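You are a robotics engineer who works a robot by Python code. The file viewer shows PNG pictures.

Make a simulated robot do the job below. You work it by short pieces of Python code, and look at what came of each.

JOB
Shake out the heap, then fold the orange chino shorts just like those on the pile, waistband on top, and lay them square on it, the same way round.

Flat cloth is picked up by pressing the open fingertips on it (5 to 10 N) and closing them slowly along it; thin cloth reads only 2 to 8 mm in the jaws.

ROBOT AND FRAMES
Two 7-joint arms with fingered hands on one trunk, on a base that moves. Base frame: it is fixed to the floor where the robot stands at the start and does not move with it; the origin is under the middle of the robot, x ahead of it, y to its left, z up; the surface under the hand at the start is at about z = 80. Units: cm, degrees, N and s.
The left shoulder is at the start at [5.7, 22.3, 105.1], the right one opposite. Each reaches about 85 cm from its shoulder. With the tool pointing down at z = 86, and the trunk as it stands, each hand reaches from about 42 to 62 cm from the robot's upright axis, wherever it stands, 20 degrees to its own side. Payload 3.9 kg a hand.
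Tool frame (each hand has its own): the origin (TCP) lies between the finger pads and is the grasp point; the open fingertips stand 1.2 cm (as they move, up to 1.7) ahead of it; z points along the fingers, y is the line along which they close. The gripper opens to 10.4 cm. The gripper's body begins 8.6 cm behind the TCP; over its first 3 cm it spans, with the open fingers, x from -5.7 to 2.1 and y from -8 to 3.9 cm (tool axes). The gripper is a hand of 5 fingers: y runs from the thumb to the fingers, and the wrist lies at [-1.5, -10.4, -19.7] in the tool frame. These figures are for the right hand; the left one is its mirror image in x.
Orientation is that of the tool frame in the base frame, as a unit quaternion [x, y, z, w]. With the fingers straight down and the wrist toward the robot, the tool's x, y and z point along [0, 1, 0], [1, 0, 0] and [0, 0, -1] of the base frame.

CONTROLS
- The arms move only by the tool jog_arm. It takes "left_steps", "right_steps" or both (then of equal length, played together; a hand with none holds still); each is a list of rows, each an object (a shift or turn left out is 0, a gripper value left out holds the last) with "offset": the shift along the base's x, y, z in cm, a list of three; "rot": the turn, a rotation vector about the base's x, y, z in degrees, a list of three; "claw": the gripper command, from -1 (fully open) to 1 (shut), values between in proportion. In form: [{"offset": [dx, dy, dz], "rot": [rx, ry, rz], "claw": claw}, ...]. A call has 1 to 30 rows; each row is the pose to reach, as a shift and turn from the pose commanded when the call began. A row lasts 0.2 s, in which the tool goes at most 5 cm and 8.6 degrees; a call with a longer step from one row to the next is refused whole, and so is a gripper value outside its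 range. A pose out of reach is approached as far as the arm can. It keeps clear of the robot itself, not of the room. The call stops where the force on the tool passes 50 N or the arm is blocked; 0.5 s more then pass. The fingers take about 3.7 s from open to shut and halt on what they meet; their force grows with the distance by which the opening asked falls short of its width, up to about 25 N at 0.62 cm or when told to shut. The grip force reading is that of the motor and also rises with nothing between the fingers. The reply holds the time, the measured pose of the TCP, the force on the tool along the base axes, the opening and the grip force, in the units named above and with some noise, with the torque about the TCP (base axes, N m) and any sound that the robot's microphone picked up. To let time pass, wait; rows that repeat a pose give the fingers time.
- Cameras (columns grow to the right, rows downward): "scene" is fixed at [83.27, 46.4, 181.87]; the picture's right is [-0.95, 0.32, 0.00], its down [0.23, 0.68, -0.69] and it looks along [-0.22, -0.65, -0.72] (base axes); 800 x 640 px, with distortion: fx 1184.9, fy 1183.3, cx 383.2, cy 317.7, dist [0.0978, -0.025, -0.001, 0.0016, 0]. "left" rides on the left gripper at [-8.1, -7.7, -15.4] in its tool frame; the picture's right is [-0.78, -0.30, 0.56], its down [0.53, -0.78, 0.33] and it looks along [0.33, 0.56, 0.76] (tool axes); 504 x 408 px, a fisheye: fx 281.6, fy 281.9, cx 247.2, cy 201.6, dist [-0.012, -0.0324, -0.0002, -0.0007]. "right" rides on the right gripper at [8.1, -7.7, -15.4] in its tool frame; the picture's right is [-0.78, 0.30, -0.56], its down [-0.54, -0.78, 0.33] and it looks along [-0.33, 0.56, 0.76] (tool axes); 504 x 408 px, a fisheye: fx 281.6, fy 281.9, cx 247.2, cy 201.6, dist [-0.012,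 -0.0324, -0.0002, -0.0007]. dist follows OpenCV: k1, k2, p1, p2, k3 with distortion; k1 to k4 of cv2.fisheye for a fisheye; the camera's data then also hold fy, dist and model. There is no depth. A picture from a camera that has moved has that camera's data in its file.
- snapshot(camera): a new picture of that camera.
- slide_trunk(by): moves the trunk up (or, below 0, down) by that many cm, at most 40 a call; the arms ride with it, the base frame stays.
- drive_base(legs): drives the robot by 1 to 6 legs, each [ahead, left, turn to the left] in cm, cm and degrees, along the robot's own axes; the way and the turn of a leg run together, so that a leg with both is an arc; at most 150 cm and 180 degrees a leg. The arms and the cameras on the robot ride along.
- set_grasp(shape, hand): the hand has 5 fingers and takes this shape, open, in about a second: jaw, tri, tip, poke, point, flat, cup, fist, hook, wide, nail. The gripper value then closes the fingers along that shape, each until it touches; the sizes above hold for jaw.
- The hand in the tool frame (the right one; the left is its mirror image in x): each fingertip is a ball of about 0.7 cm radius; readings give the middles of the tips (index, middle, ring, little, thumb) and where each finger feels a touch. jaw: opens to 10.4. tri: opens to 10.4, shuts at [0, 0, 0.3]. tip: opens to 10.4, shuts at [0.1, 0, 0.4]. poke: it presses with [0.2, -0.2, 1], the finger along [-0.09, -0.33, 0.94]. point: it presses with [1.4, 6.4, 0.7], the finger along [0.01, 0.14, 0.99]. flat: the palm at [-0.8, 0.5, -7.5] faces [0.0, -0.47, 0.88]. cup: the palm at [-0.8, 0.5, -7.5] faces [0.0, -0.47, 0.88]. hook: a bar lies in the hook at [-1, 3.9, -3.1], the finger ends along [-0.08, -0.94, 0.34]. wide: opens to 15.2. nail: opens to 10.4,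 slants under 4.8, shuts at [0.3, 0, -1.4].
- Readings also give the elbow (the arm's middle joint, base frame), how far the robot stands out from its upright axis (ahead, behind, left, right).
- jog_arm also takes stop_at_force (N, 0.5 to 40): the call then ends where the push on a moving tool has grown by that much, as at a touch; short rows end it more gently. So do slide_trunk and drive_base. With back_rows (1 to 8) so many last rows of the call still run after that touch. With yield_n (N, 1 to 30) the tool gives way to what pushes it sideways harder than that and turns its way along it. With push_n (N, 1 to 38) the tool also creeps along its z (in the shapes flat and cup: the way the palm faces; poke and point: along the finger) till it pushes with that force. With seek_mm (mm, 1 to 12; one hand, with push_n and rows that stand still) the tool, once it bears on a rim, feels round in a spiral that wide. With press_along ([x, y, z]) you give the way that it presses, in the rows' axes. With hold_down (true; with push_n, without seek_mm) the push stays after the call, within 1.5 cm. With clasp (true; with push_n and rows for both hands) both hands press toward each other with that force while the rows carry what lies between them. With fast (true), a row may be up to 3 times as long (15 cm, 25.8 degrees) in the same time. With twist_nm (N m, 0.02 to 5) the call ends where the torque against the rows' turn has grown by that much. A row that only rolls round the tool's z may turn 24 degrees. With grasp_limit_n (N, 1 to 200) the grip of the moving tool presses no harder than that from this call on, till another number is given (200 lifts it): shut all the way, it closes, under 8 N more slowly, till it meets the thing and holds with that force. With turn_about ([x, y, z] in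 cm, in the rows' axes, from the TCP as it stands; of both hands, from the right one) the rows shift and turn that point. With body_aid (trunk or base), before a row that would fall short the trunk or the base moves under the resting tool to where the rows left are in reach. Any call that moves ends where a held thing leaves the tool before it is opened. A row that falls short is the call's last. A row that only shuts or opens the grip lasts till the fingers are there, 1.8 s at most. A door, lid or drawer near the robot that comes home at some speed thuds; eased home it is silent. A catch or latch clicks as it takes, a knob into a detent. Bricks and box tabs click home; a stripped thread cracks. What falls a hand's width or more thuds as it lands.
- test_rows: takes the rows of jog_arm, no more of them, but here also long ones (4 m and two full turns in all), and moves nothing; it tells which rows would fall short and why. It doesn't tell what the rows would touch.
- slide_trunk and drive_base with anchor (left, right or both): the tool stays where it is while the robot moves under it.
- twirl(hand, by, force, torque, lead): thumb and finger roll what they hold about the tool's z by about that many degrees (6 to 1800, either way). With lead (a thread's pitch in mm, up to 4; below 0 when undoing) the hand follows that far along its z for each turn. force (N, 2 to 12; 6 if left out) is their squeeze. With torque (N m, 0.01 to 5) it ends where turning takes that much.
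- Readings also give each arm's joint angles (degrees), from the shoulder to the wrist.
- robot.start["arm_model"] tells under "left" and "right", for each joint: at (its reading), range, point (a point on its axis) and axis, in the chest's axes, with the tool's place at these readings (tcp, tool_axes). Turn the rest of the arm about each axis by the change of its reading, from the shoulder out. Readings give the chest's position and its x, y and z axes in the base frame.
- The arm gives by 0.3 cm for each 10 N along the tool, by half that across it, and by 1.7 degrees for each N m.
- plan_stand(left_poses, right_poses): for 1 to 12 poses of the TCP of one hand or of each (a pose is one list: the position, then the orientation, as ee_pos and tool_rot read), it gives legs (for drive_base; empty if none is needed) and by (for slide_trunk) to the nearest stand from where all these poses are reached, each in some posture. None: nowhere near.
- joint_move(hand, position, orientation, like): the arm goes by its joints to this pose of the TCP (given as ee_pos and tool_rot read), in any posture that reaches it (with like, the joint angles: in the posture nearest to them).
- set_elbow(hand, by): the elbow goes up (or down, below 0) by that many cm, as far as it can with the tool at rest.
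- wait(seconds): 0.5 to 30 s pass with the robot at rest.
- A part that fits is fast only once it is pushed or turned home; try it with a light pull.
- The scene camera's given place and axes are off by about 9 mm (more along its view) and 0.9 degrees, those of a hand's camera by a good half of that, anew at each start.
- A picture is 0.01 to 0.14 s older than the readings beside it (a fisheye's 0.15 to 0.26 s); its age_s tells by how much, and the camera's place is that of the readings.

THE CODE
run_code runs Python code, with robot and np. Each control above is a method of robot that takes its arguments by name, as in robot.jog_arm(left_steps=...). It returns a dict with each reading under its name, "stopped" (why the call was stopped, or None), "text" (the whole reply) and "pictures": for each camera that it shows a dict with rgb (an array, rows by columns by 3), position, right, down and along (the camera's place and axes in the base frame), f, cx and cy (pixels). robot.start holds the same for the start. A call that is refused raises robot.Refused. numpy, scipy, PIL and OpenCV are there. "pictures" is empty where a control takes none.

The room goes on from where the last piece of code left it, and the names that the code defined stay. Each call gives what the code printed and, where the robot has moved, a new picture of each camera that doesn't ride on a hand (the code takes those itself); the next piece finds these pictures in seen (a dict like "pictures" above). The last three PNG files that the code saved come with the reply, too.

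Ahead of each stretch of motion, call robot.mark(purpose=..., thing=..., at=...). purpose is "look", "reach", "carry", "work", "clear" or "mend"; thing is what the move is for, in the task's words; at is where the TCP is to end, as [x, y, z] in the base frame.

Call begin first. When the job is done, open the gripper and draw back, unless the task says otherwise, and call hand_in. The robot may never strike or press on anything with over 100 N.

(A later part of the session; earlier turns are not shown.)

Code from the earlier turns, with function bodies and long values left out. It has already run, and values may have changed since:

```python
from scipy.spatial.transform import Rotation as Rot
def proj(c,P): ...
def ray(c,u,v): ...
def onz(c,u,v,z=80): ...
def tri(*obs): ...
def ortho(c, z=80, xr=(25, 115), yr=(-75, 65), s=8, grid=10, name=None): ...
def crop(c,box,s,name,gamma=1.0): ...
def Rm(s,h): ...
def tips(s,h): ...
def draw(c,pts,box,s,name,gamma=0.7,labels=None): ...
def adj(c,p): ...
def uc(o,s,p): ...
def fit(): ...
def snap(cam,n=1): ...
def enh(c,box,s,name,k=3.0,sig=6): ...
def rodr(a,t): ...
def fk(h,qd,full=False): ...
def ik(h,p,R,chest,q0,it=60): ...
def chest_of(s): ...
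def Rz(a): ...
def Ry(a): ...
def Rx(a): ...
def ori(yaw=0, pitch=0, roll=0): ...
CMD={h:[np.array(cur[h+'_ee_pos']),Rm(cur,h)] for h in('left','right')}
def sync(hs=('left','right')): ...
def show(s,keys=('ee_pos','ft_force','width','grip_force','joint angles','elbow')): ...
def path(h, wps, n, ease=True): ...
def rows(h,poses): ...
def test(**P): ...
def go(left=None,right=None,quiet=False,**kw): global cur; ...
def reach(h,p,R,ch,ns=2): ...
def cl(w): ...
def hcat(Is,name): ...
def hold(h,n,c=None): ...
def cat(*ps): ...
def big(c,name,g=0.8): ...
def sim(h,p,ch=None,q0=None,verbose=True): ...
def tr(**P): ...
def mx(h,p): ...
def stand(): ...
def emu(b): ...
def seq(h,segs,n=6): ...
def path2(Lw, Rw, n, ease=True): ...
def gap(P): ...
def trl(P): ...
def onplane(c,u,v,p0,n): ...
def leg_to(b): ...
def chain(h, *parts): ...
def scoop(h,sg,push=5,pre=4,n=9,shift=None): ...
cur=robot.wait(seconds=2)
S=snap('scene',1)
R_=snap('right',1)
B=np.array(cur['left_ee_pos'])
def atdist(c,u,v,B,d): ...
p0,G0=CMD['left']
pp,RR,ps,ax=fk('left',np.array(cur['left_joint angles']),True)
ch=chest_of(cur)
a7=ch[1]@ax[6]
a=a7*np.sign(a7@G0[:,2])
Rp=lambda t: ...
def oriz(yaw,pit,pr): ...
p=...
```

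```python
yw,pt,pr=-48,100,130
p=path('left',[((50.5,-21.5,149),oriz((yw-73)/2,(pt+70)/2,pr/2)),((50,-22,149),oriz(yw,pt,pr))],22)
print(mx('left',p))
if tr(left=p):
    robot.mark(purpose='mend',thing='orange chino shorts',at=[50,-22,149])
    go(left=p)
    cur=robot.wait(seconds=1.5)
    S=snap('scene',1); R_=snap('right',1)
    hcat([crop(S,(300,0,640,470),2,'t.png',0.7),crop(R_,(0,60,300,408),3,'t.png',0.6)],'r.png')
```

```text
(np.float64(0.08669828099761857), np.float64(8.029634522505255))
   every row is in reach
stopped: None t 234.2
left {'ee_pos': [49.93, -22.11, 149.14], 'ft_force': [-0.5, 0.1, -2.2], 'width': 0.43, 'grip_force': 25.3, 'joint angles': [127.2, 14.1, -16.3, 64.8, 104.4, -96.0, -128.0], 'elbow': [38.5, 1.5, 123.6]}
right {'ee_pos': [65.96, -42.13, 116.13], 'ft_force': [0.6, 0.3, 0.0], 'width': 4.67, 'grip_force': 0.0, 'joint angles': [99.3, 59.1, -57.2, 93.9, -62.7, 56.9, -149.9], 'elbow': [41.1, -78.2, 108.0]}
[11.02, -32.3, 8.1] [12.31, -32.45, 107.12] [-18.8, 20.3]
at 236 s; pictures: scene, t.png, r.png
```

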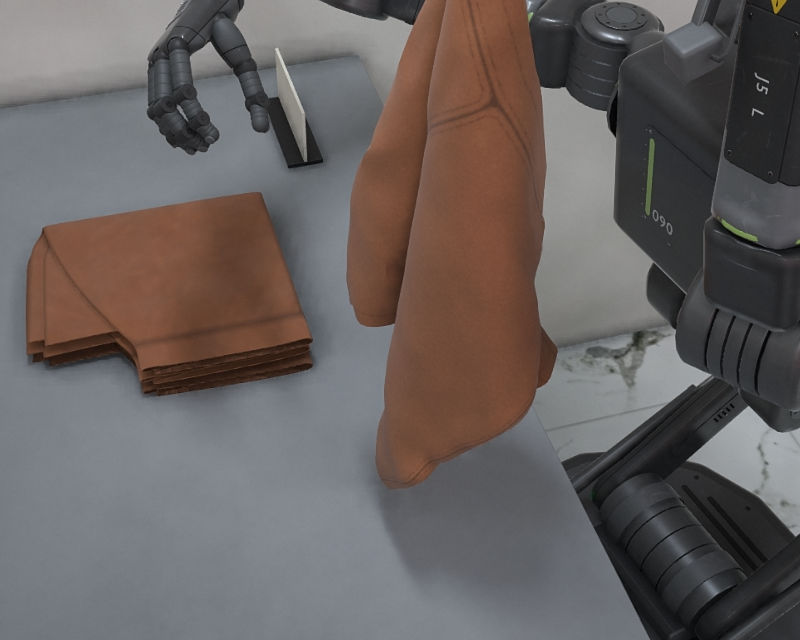

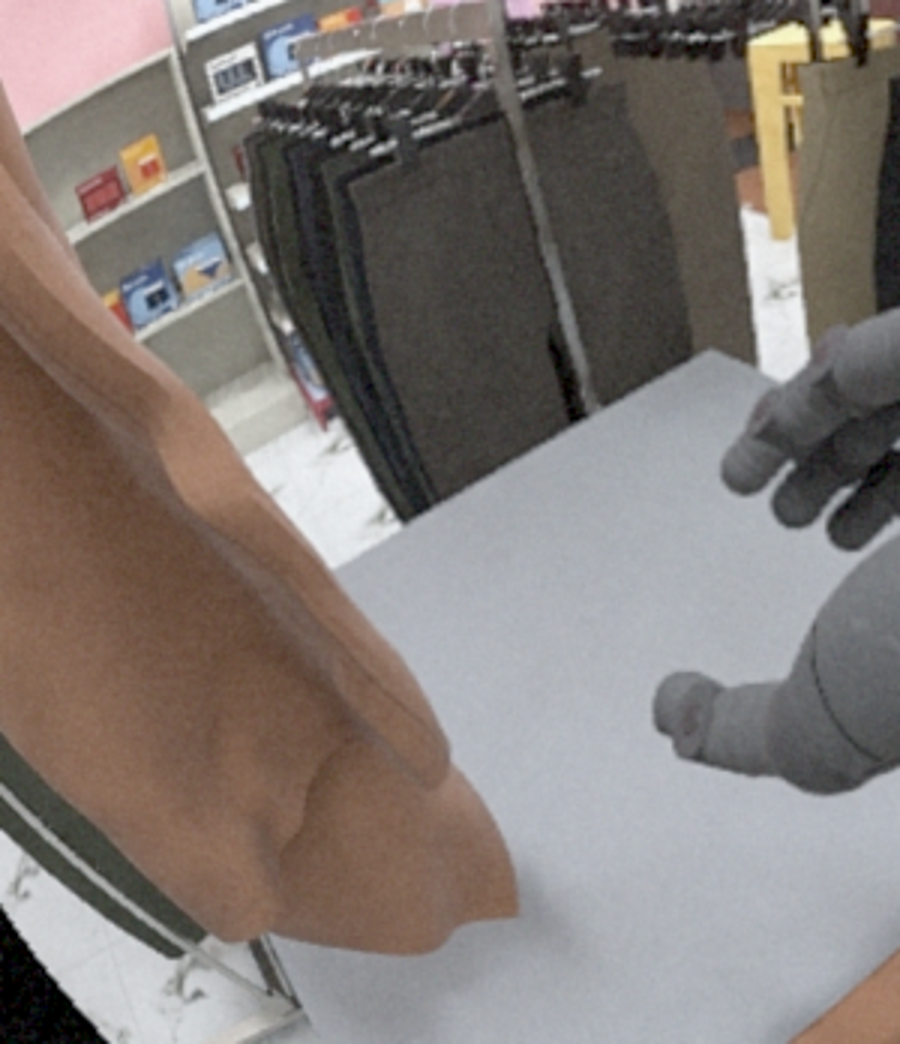

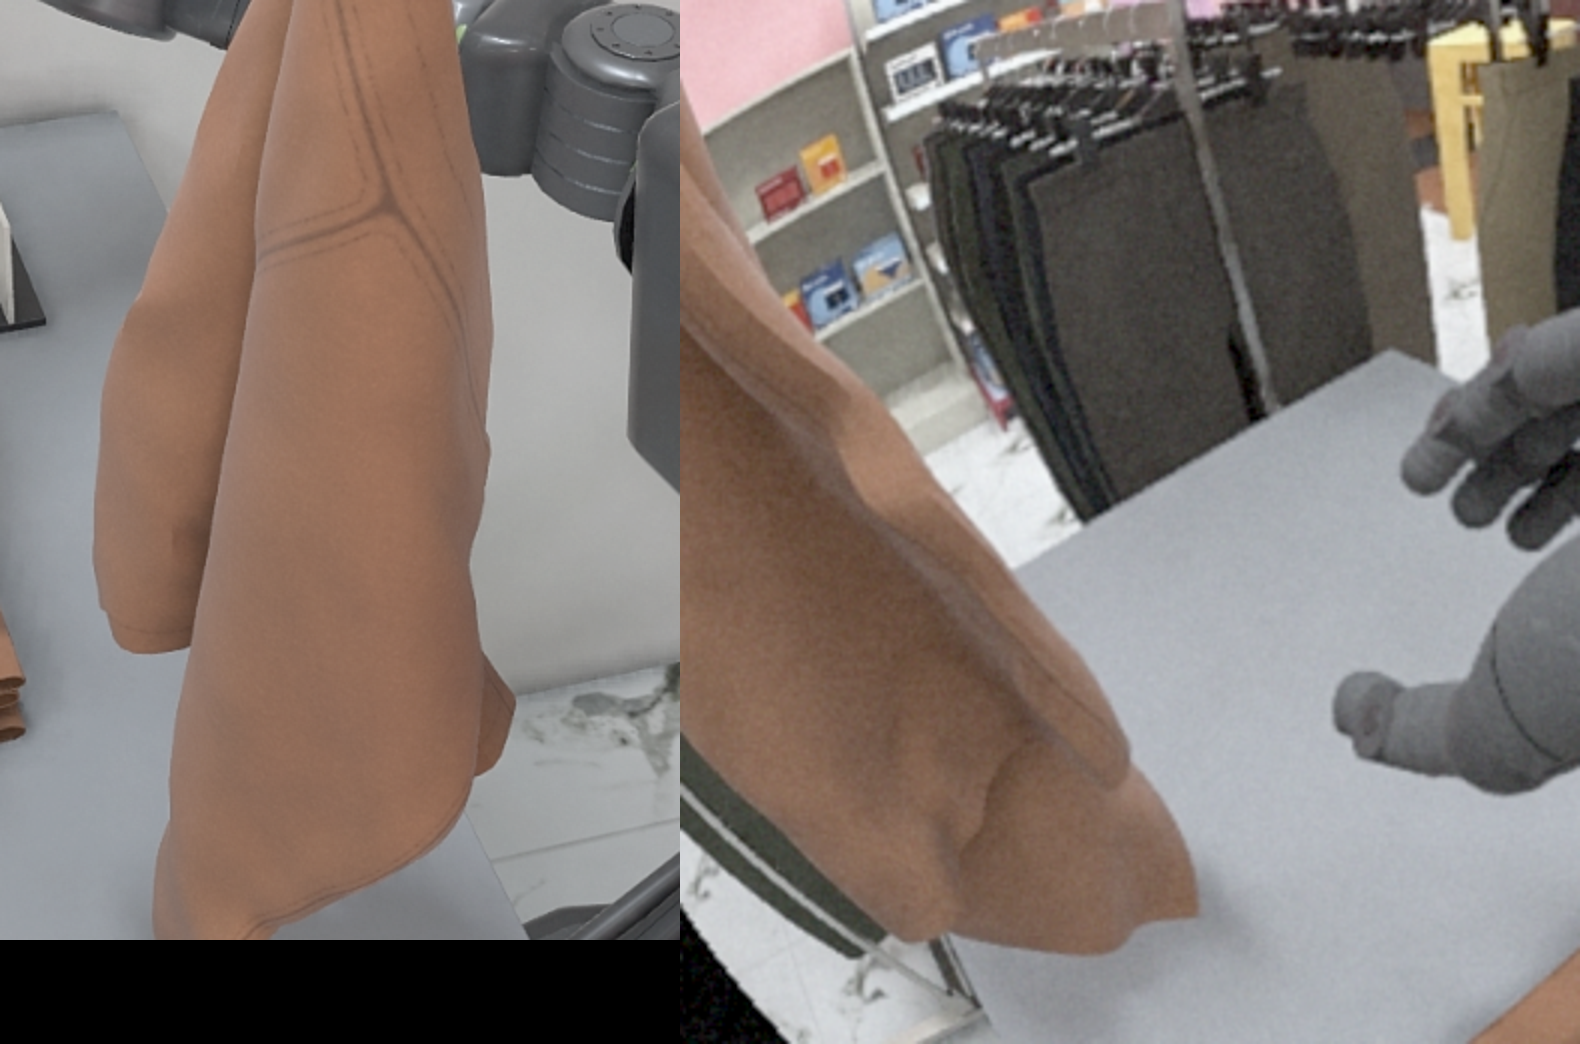

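```python
S=snap('scene',1); L=snap('left',1); R_=snap('right',1)
hcat([crop(L,(0,0,504,408),2,'t.png',0.7),crop(R_,(0,0,504,408),2,'t.png',0.6)],'r.png')
crop(L,(170,120,420,370),4,'l.png',0.7)
print(L['position'],L['right'],L['down'],L['along'])
```

```text
[ 48.13  -2.94 145.1 ] [ 0.95  0.04 -0.29] [0.29 0.04 0.96] [ 0.06 -1.    0.03]
at 236 s; pictures: t.png, l.png
```

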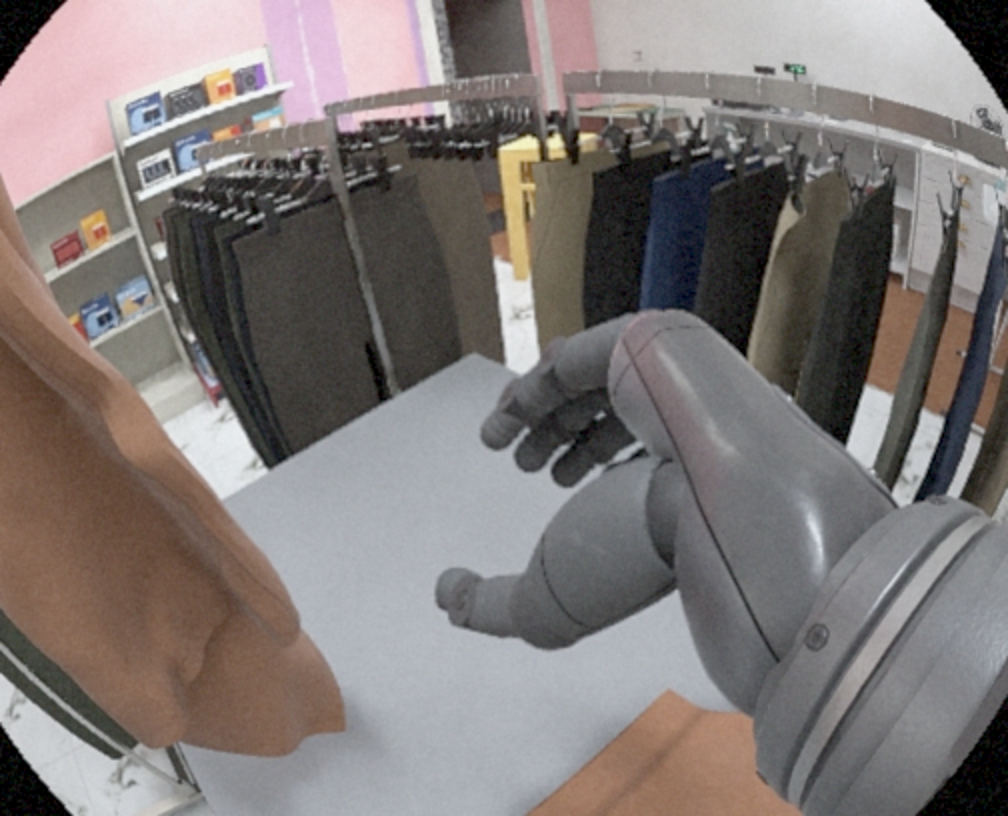

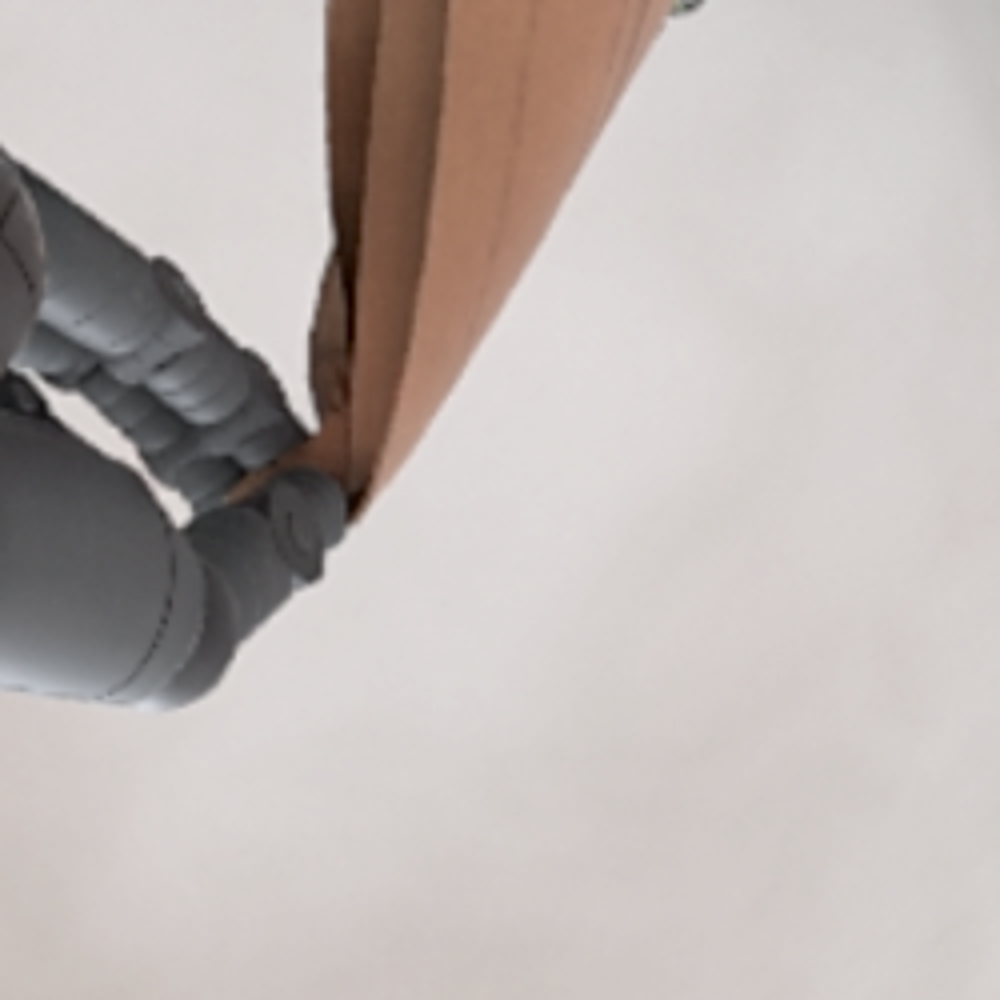

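```python
P=path2([((56,-19,151),CMD['left'][1])],[((48,-39,114),ori(-10,5,72))],9)
print(mx('left',P['left']),mx('right',P['right']))
sim('left',P['left']);sim('right',P['right']);ok=trl(P)
if ok:
    robot.mark(purpose='mend',thing='orange chino shorts',at=[48,-39,114])
    go(**P)
    cur=robot.wait(seconds=1.5)
    S=snap('scene',1); R_=snap('right',1)
    crop(R_,(0,0,504,408),3,'r.png',0.6)
```

```text
(np.float64(1.0445053403694418), np.float64(4.318204427944466e-15)) (np.float64(2.7392241708203486), np.float64(5.821744442449475))
   left [ 134.   12.  -18.   40.  102. -100. -146.] err 0.0 elbow [ 37.  -0. 127.] wrist [ 47.   1. 155.]
   right [125.  80. -77. 141. -94.  47. -66.] err 4.2 elbow [ 30. -84. 110.] wrist [ 39. -58. 122.]
   right hand would fall short: row 7, 8, 9 (row 7: joint 4 at its end (1 is at the shoulder); short by 0.4 cm and 1.0 degrees; the last pose is in reach with the trunk moved by -10.0 cm
at 236 s; pictures: scene
```

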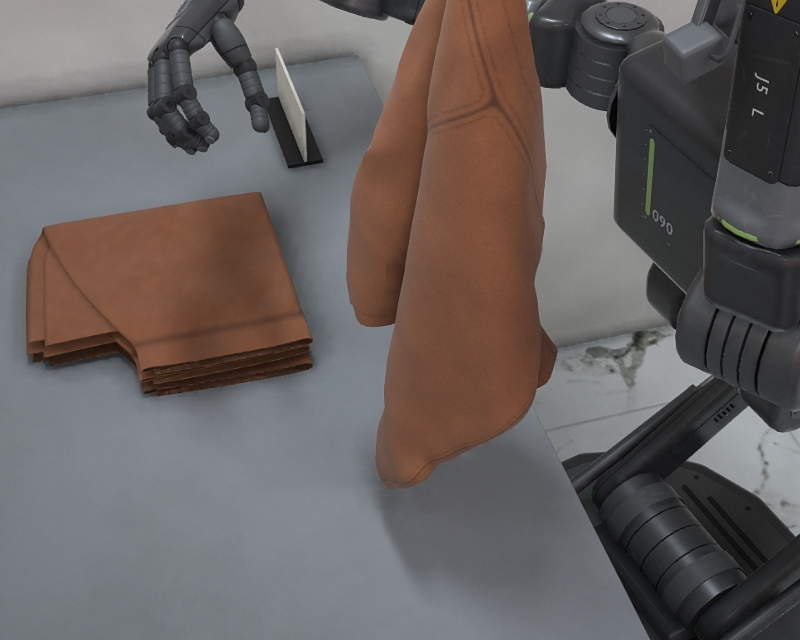

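```python
P=path2([((57,-15,151),CMD['left'][1])],[((52,-34,114),ori(-3,0,72))],9)
print(mx('left',P['left']),mx('right',P['right']))
sim('left',P['left']);sim('right',P['right']);ok=trl(P)
if ok:
    robot.mark(purpose='mend',thing='orange chino shorts',at=[52,-34,114])
    go(**P)
    cur=robot.wait(seconds=1.5)
    S=snap('scene',1); R_=snap('right',1)
    crop(R_,(0,0,504,408),3,'r.png',0.6)
```

```text
(np.float64(1.5069981204581036), np.float64(4.318204427944466e-15)) (np.float64(2.424457571145348), np.float64(5.410953557705414))
   left [ 138.   14.  -18.   29.  102. -104. -153.] err 0.0 elbow [ 35.   1. 128.] wrist [ 48.   5. 155.]
   right [ 105.   68.  -65.  141. -114.   48.  -51.] err 0.3 elbow [ 37. -81. 109.] wrist [ 41. -53. 119.]
   every row is in reach
stopped: None t 238.9
left {'ee_pos': [56.94, -15.02, 151.1], 'ft_force': [-0.4, 0.4, -2.3], 'width': 0.43, 'grip_force': 25.1, 'joint angles': [138.3, 13.5, -17.7, 28.4, 101.0, -104.3, -153.3], 'elbow': [34.9, 0.6, 128.5]}
right {'ee_pos': [51.88, -34.03, 114.16], 'ft_force': [0.4, 0.2, -0.2], 'width': 4.67, 'grip_force': 0.1, 'joint angles': [105.2, 67.3, -63.6, 141.9, -114.8, 50.1, -49.4], 'elbow': [37.4, -81.1, 109.2]}
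[11.02, -32.3, 8.1] [12.26, -32.42, 107.1] [-18.8, 20.3]
at 242 s; pictures: scene, r.png
```

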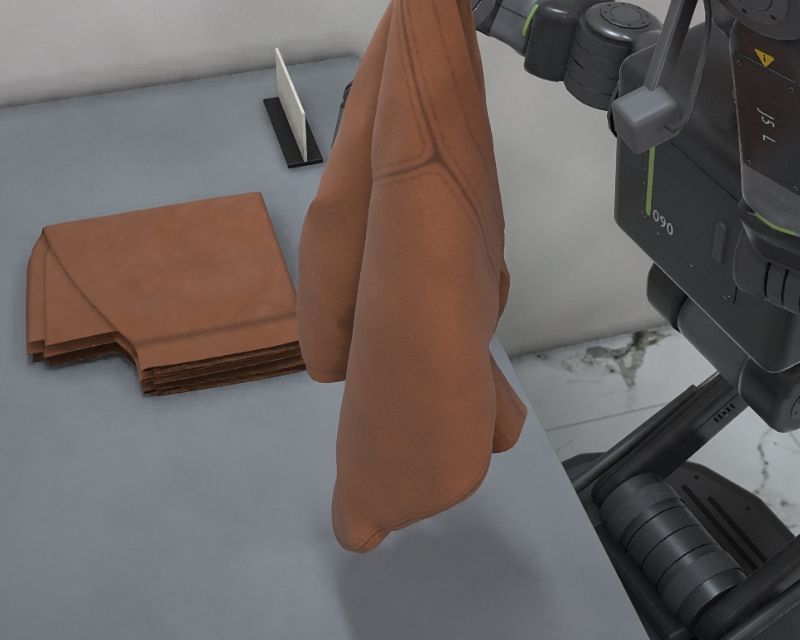

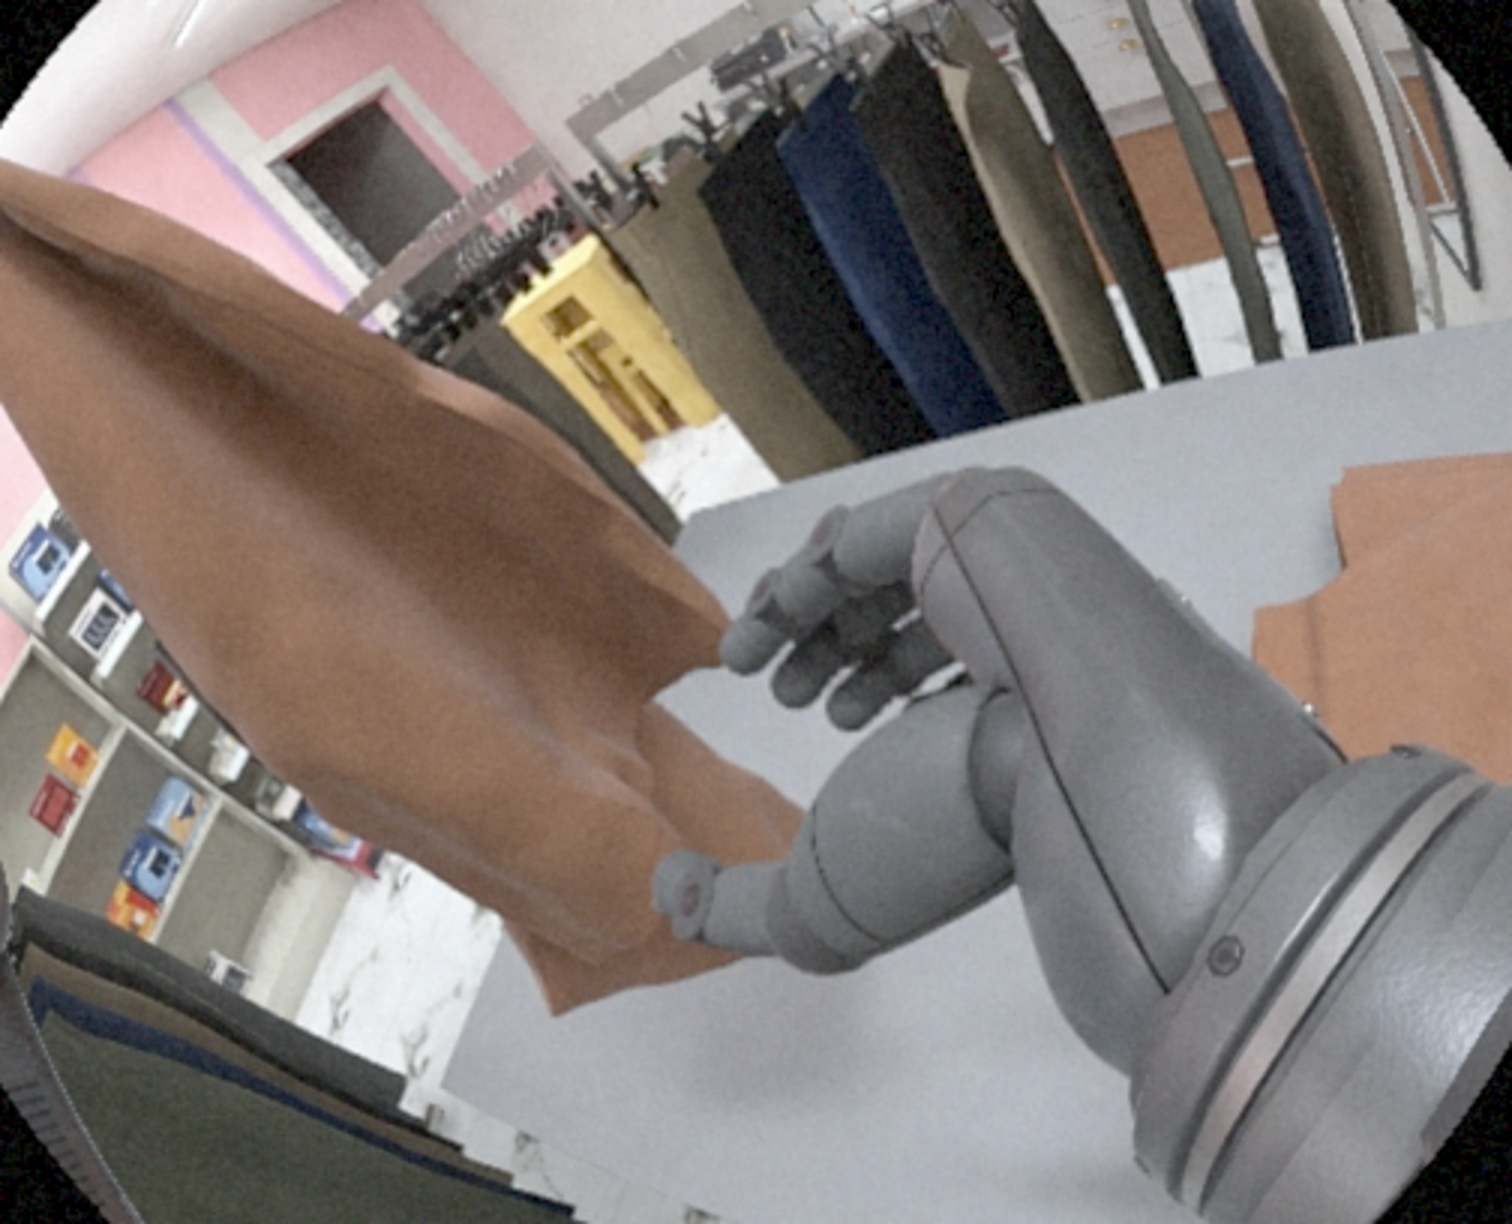

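```python
P=path2([((62,-15,151),oriz(-55,85,75))],[((62,-43,112),ori(8,5,48)),((72,-44,108),ori(20,10,25))],11)
print(mx('left',P['left']),mx('right',P['right']))
sim('left',P['left']);sim('right',P['right']);ok=trl(P)
if ok:
    robot.mark(purpose='mend',thing='orange chino shorts',at=[62,-15,151])
    go(**P)
    Is=[crop(snap('scene'),(200,0,600,600),1,'t.png',0.7)]
    cur=robot.wait(seconds=1.0)
    S=snap('scene',1)
    hcat(Is+[crop(S,(200,0,600,600),1,'t.png',0.7)],'r.png')
```

```text
Traceback (most recent call last):
  File "code82", line 2, in <module>
    P=path2([((62,-15,151),oriz(-55,85,75))],[((62,-43,112),ori(8,5,48)),((72,-44,108),ori(20,10,25))],11)
  File "code26", line 14, in path2
    pp=PchipInterpolator(t,np.array([x[0] for x in w]))(u);rr=Slerp(t,Rot.from_matrix(np.array([x[1] for x in w])))(u).as_matrix();cc=np.interp(u,t,C)
       ~~~~~~~~~~~~~~~~~^^^^^^^^^^^^^^^^^^^^^^^^^^^^^^^
ValueError: The length of `y` along `axis`=0 doesn't match the length of `x`
at 242 s; pictures: none, as the robot has not moved
```

```python
P={'left':path('left',[((62,-15,151),oriz(-55,85,75))],11),'right':path('right',[((62,-43,112),ori(8,5,48)),((72,-44,108),ori(20,10,25))],11)}
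print(mx('left',P['left']),mx('right',P['right']))
sim('left',P['left']);sim('right',P['right']);ok=trl(P)
if ok:
    robot.mark(purpose='mend',thing='orange chino shorts',at=[62,-15,151])
    go(**P)
    Is=[crop(snap('scene'),(200,0,600,600),1,'t.png',0.7)]
    cur=robot.wait(seconds=1.0)
    S=snap('scene',1)
    hcat(Is+[crop(S,(200,0,600,600),1,'t.png',0.7)],'r.png')
```

```text
(np.float64(0.6114824062247664), np.float64(7.037124811474279)) (np.float64(2.8191016337423314), np.float64(6.2530522352238185))
   left [ 136.   10.   -8.   11.  109.  -95. -116.] err 6.0 elbow [ 34.  -2. 131.] wrist [ 54.   5. 152.]
   right [ 106.   55.  -71.   92.  -86.   63. -146.] err 0.0 elbow [ 43. -76. 110.] wrist [ 63. -58. 123.]
   left hand would fall short: row 3, 4, 5, 6, 7, 8, 9, 10, 11 (row 3: the arm is stretched; short by 0.4 cm and 2.0 degrees; the last pose is in reach with the trunk moved by 20.0 cm
at 242 s; pictures: scene
```

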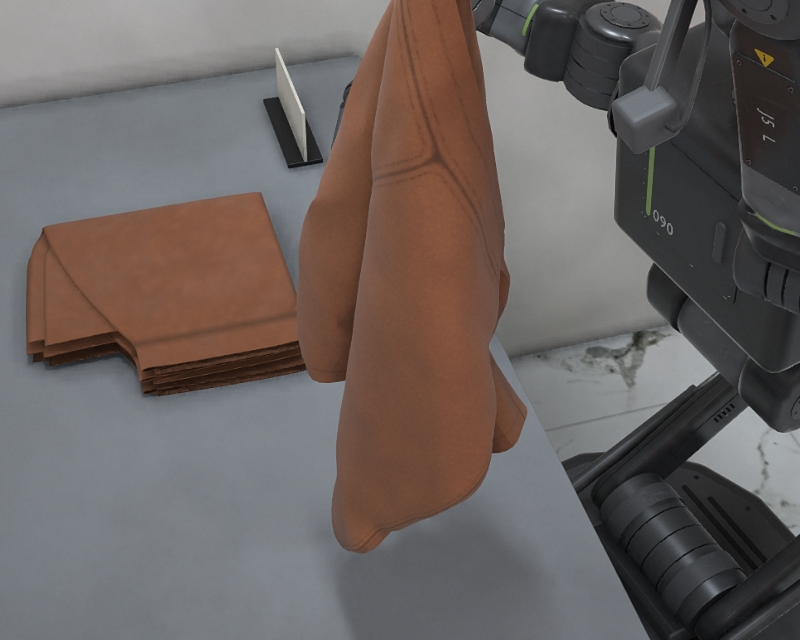

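```python
for tgt in[((56,-15,149.5),oriz(-55,85,70)),((55,-15,149.5),oriz(-55,85,70)),((54,-15,149.5),oriz(-55,87,70))]:
    P={'left':path('left',[tgt],11),'right':path('right',[((62,-43,112),ori(8,5,48)),((72,-44,108),ori(20,10,25))],11)}
    print(mx('left',P['left']));sim('left',P['left']);ok=trl(P)
    if ok:break
if ok:
    robot.mark(purpose='mend',thing='orange chino shorts',at=list(tgt[0]))
    go(**P)
    Is=[crop(snap('scene'),(250,0,650,600),1,'t.png',0.7)]
    cur=robot.wait(seconds=1.0)
    S=snap('scene',1)
    hcat(Is+[crop(S,(250,0,650,600),1,'t.png',0.7)],'r.png')
```

```text
(np.float64(0.22047311696875388), np.float64(7.622659830041504))
   left [125.  13.  -7.  38. 114. -92. -95.] err 0.0 elbow [ 39.   1. 123.] wrist [ 53.   7. 149.]
   every row is in reach
stopped: None t 244.7
left {'ee_pos': [55.85, -15.06, 149.65], 'ft_force': [-0.8, 0.2, -2.1], 'width': 0.43, 'grip_force': 24.9, 'joint angles': [126.2, 13.7, -8.6, 37.5, 115.7, -92.4, -94.8], 'elbow': [38.8, 1.6, 123.2]}
right {'ee_pos': [71.95, -44.1, 108.12], 'ft_force': [0.7, 0.0, -0.5], 'width': 4.67, 'grip_force': 0.0, 'joint angles': [106.0, 54.7, -69.6, 92.1, -86.4, 63.8, -146.0], 'elbow': [42.8, -76.4, 110.0]}
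[11.02, -32.3, 8.1] [12.37, -32.4, 107.11] [-18.8, 20.3]
at 248 s; pictures: scene, t.png, r.png
```

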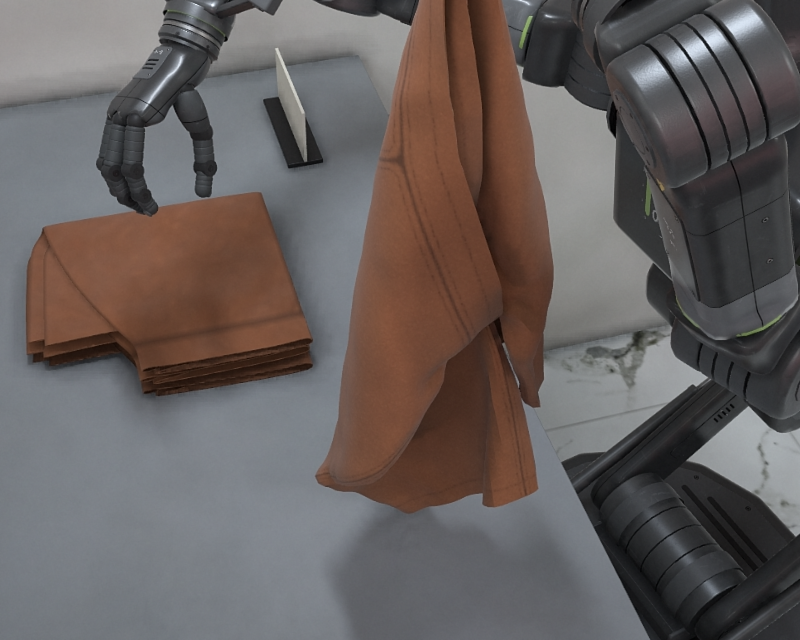

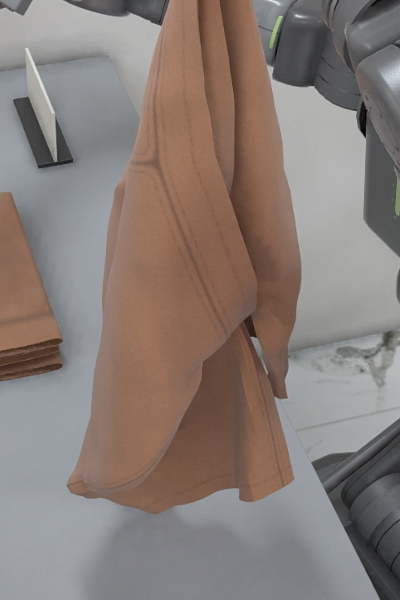

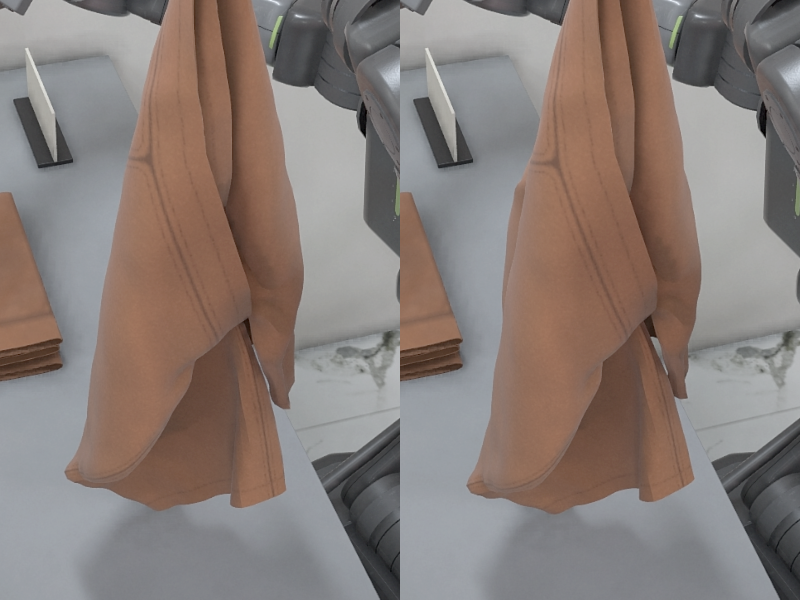

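```python
for tgt in[((53,-18,149),oriz(-112,78,5)),((52,-18,149),oriz(-112,80,5)),((50,-18,149),oriz(-112,80,5))]:
    p=path('left',[tgt],15)
    print(mx('left',p));sim('left',p);ok=tr(left=p)
    if ok:break
if ok:
    robot.mark(purpose='mend',thing='orange chino shorts',at=list(tgt[0]))
    go(left=p)
    S=snap('scene',1);R_=snap('right')
    hcat([crop(S,(300,0,650,520),2,'t.png',0.7),crop(R_,(0,0,300,408),2,'t.png',0.7)],'r.png')
```

```text
(np.float64(0.3837530225173879), np.float64(6.997667020358153))
   left [ 132.    3.    1.    5.  130. -100.  -45.] err 0.7 elbow [ 39.  -4. 126.] wrist [ 63.   1. 143.]
   left hand would fall short: row 6, 7, 8, 9, 10, 11, 12, 13, 14, 15 (row 6: joint 4 at its end (1 is at the shoulder); short by 0.3 cm and 6.0 degrees; another posture of the arm reaches the last pose; with body_aid the robot looks for a place from which the rows are in reach)
(np.float64(0.4513890981897718), np.float64(7.058912722660248))
   left [ 132.    3.    1.    5.  131. -100.  -45.] err 0.9 elbow [ 39.  -4. 126.] wrist [ 63.   1. 143.]
   left hand would fall short: row 7, 8, 9 (row 7: joint 4 at its end (1 is at the shoulder); short by 0.2 cm and 3.0 degrees; another posture of the arm reaches the last pose; with body_aid the robot looks for a place from which the rows are in reach)
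(np.float64(0.6042680979285144), np.float64(7.058912722660248))
   left [115.   4.  -1.  43. 135. -84. -30.] err 0.0 elbow [ 43.  -3. 118.] wrist [ 60.   1. 142.]
   every row is in reach
stopped: None t 251.5
left {'ee_pos': [49.89, -18.13, 149.2], 'ft_force': [-0.2, 0.1, -2.7], 'width': 0.42, 'grip_force': 24.4, 'joint angles': [115.4, 3.7, -0.1, 42.4, 134.0, -84.3, -29.4], 'elbow': [43.0, -3.2, 117.7]}
right {'ee_pos': [71.92, -44.15, 108.16], 'ft_force': [0.5, -0.1, -0.4], 'width': 4.67, 'grip_force': 0.2, 'joint angles': [106.8, 54.8, -70.1, 92.2, -86.1, 63.7, -145.7], 'elbow': [42.8, -76.4, 109.9]}
[11.02, -32.3, 8.1] [12.45, -32.43, 106.91] [-18.8, 20.3]
at 253 s; pictures: scene, t.png, r.png
```

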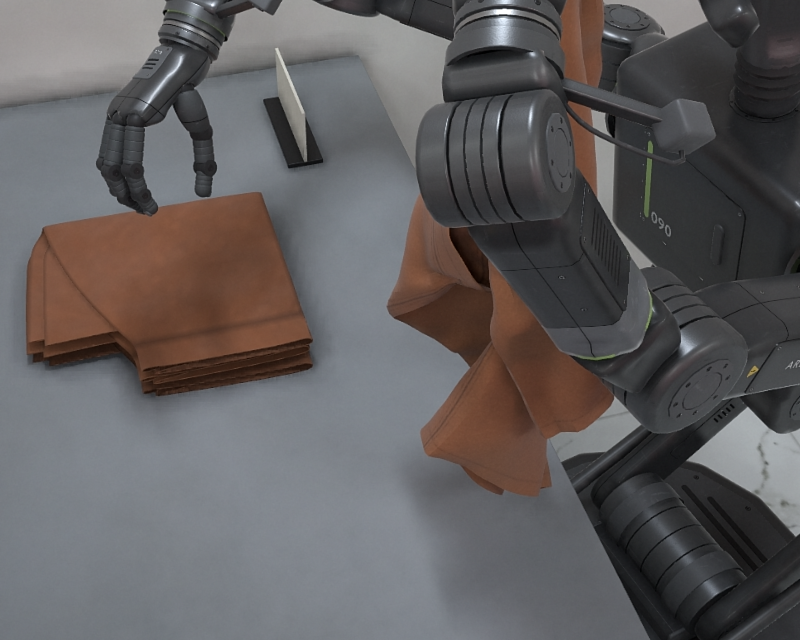

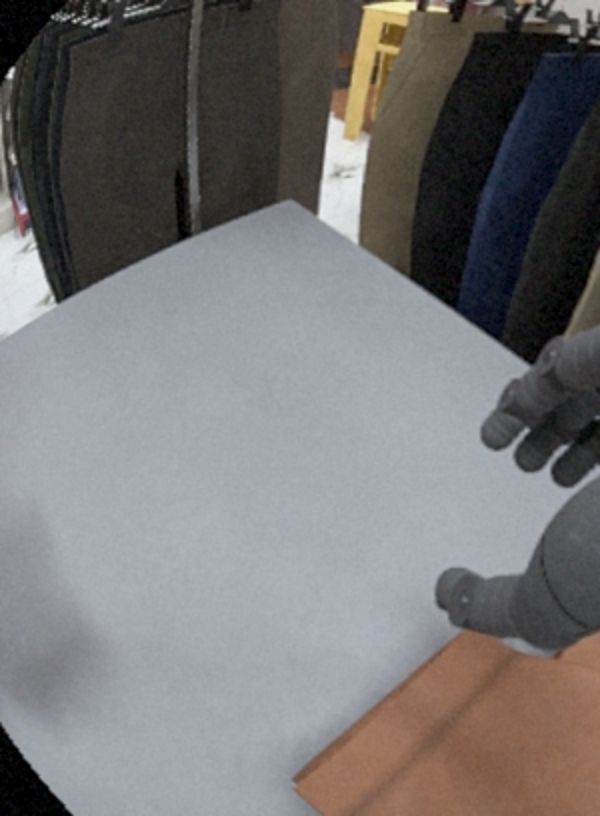

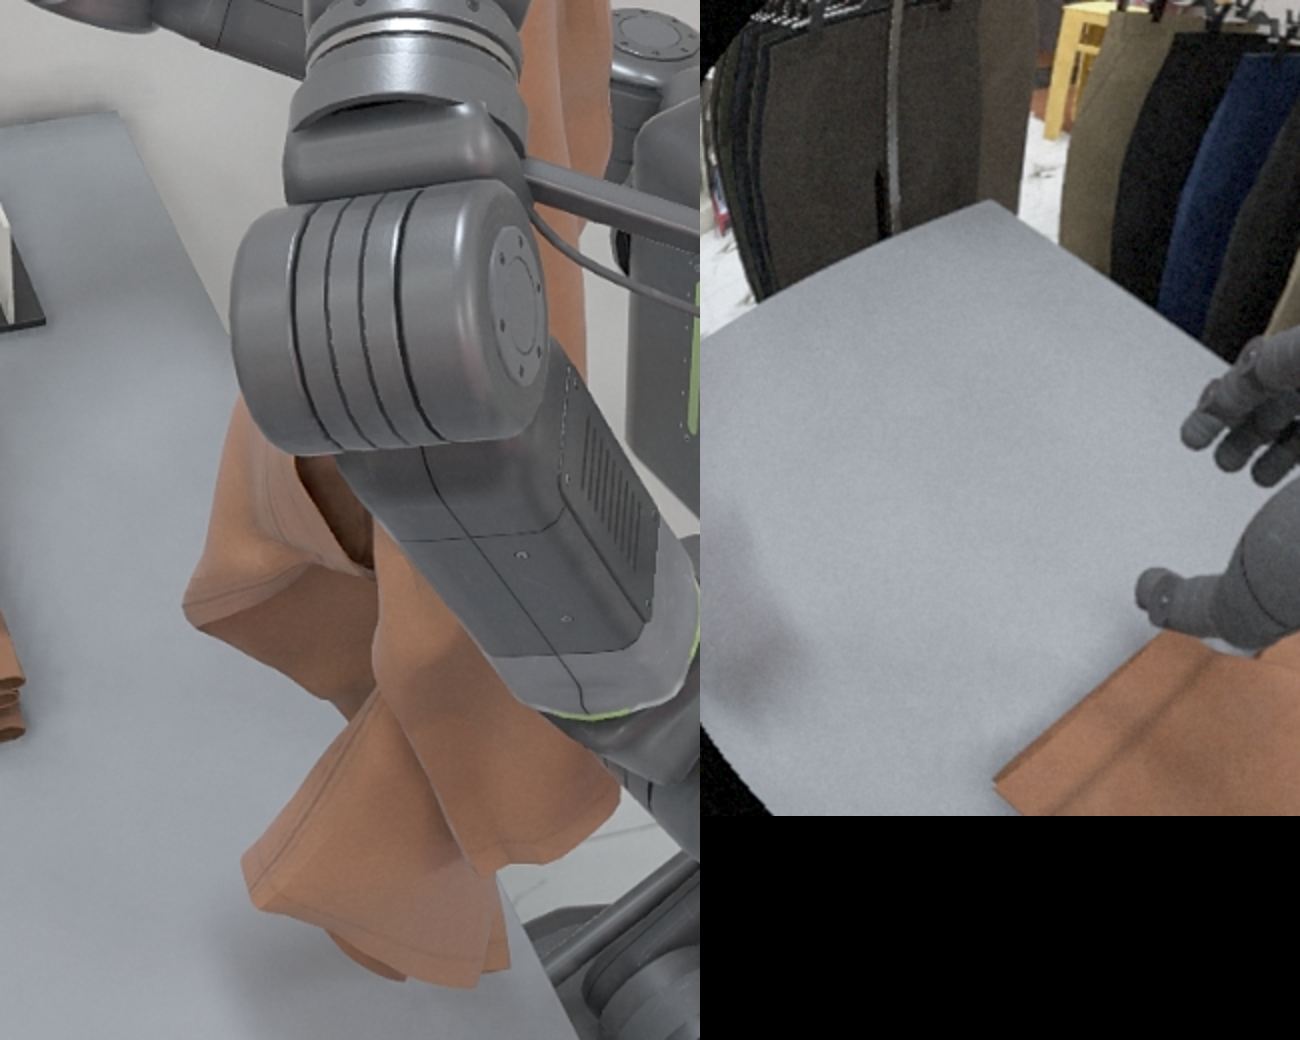

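```python
W=[((56,-18,143),oriz(-112,80,5)),((63,-17,132),oriz(-110,76,3)),((68,-16,119),oriz(-104,68,0))]
p=path('left',W,12)
print(mx('left',p));sim('left',p);ok=tr(left=p)
if ok:
    robot.mark(purpose='mend',thing='orange chino shorts',at=[68,-16,119])
    go(left=p)
    S=snap('scene',1);R_=snap('right');L=snap('left')
    hcat([crop(L,(0,0,504,408),2,'t.png',0.7),crop(R_,(0,0,300,408),2,'t.png',0.7)],'r.png')
```

```text
(np.float64(3.995046191155112), np.float64(2.891287445448141))
   left [ 104.    6.  -10.    7.  122. -110.  -69.] err 0.9 elbow [ 44.  -2. 112.] wrist [ 74.   5. 116.]
   left hand would fall short: row 6, 7, 8, 9, 10, 11, 12 (row 6: the arm is stretched; short by 1.0 cm and 0.0 degrees; the last pose is in reach with the trunk moved by -10.0 cm; with body_aid the robot looks for a place from which the rows are in reach)
at 254 s; pictures: scene
```

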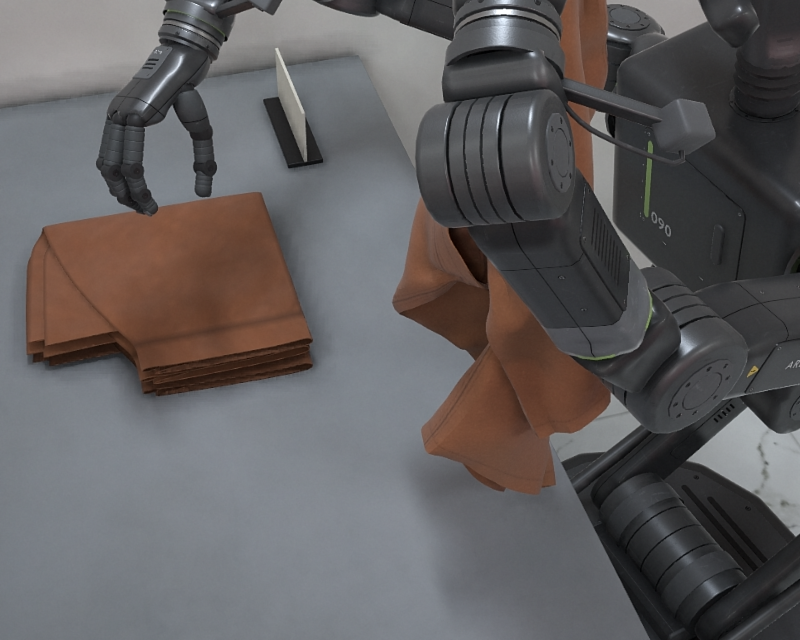

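```python
W=[((55,-18,143),oriz(-111,80,5)),((61.5,-17,132),oriz(-105,76,3)),((67,-16,119),oriz(-98,68,0))]
p=path('left',W,12)
print(mx('left',p));sim('left',p);ok=tr(left=p)
if ok:
    robot.mark(purpose='mend',thing='orange chino shorts',at=[67,-16,119])
    go(left=p)
    S=snap('scene',1);R_=snap('right');L=snap('left')
    hcat([crop(L,(0,0,504,408),2,'t.png',0.7),crop(R_,(0,0,300,408),2,'t.png',0.7)],'r.png')
```

```text
(np.float64(3.8919158071941564), np.float64(2.960487570802134))
   left [  92.    9.   -8.   34.  122. -100.  -58.] err 0.0 elbow [ 44.  -0. 105.] wrist [ 72.   6. 117.]
   every row is in reach
stopped: None t 257.2
left {'ee_pos': [66.84, -16.08, 119.23], 'ft_force': [-0.3, 0.3, -1.7], 'width': 0.42, 'grip_force': 25.0, 'joint angles': [91.8, 8.8, -6.4, 35.4, 121.2, -100.1, -57.3], 'elbow': [44.2, -0.4, 104.6]}
right {'ee_pos': [71.93, -44.13, 108.13], 'ft_force': [0.4, 0.2, 0.3], 'width': 4.67, 'grip_force': 0.2, 'joint angles': [106.5, 54.9, -70.1, 92.3, -86.2, 63.6, -145.7], 'elbow': [42.8, -76.5, 110.0]}
[11.02, -32.3, 8.1] [12.44, -32.41, 107.02] [-18.8, 20.3]
at 258 s; pictures: scene, t.png, r.png
```

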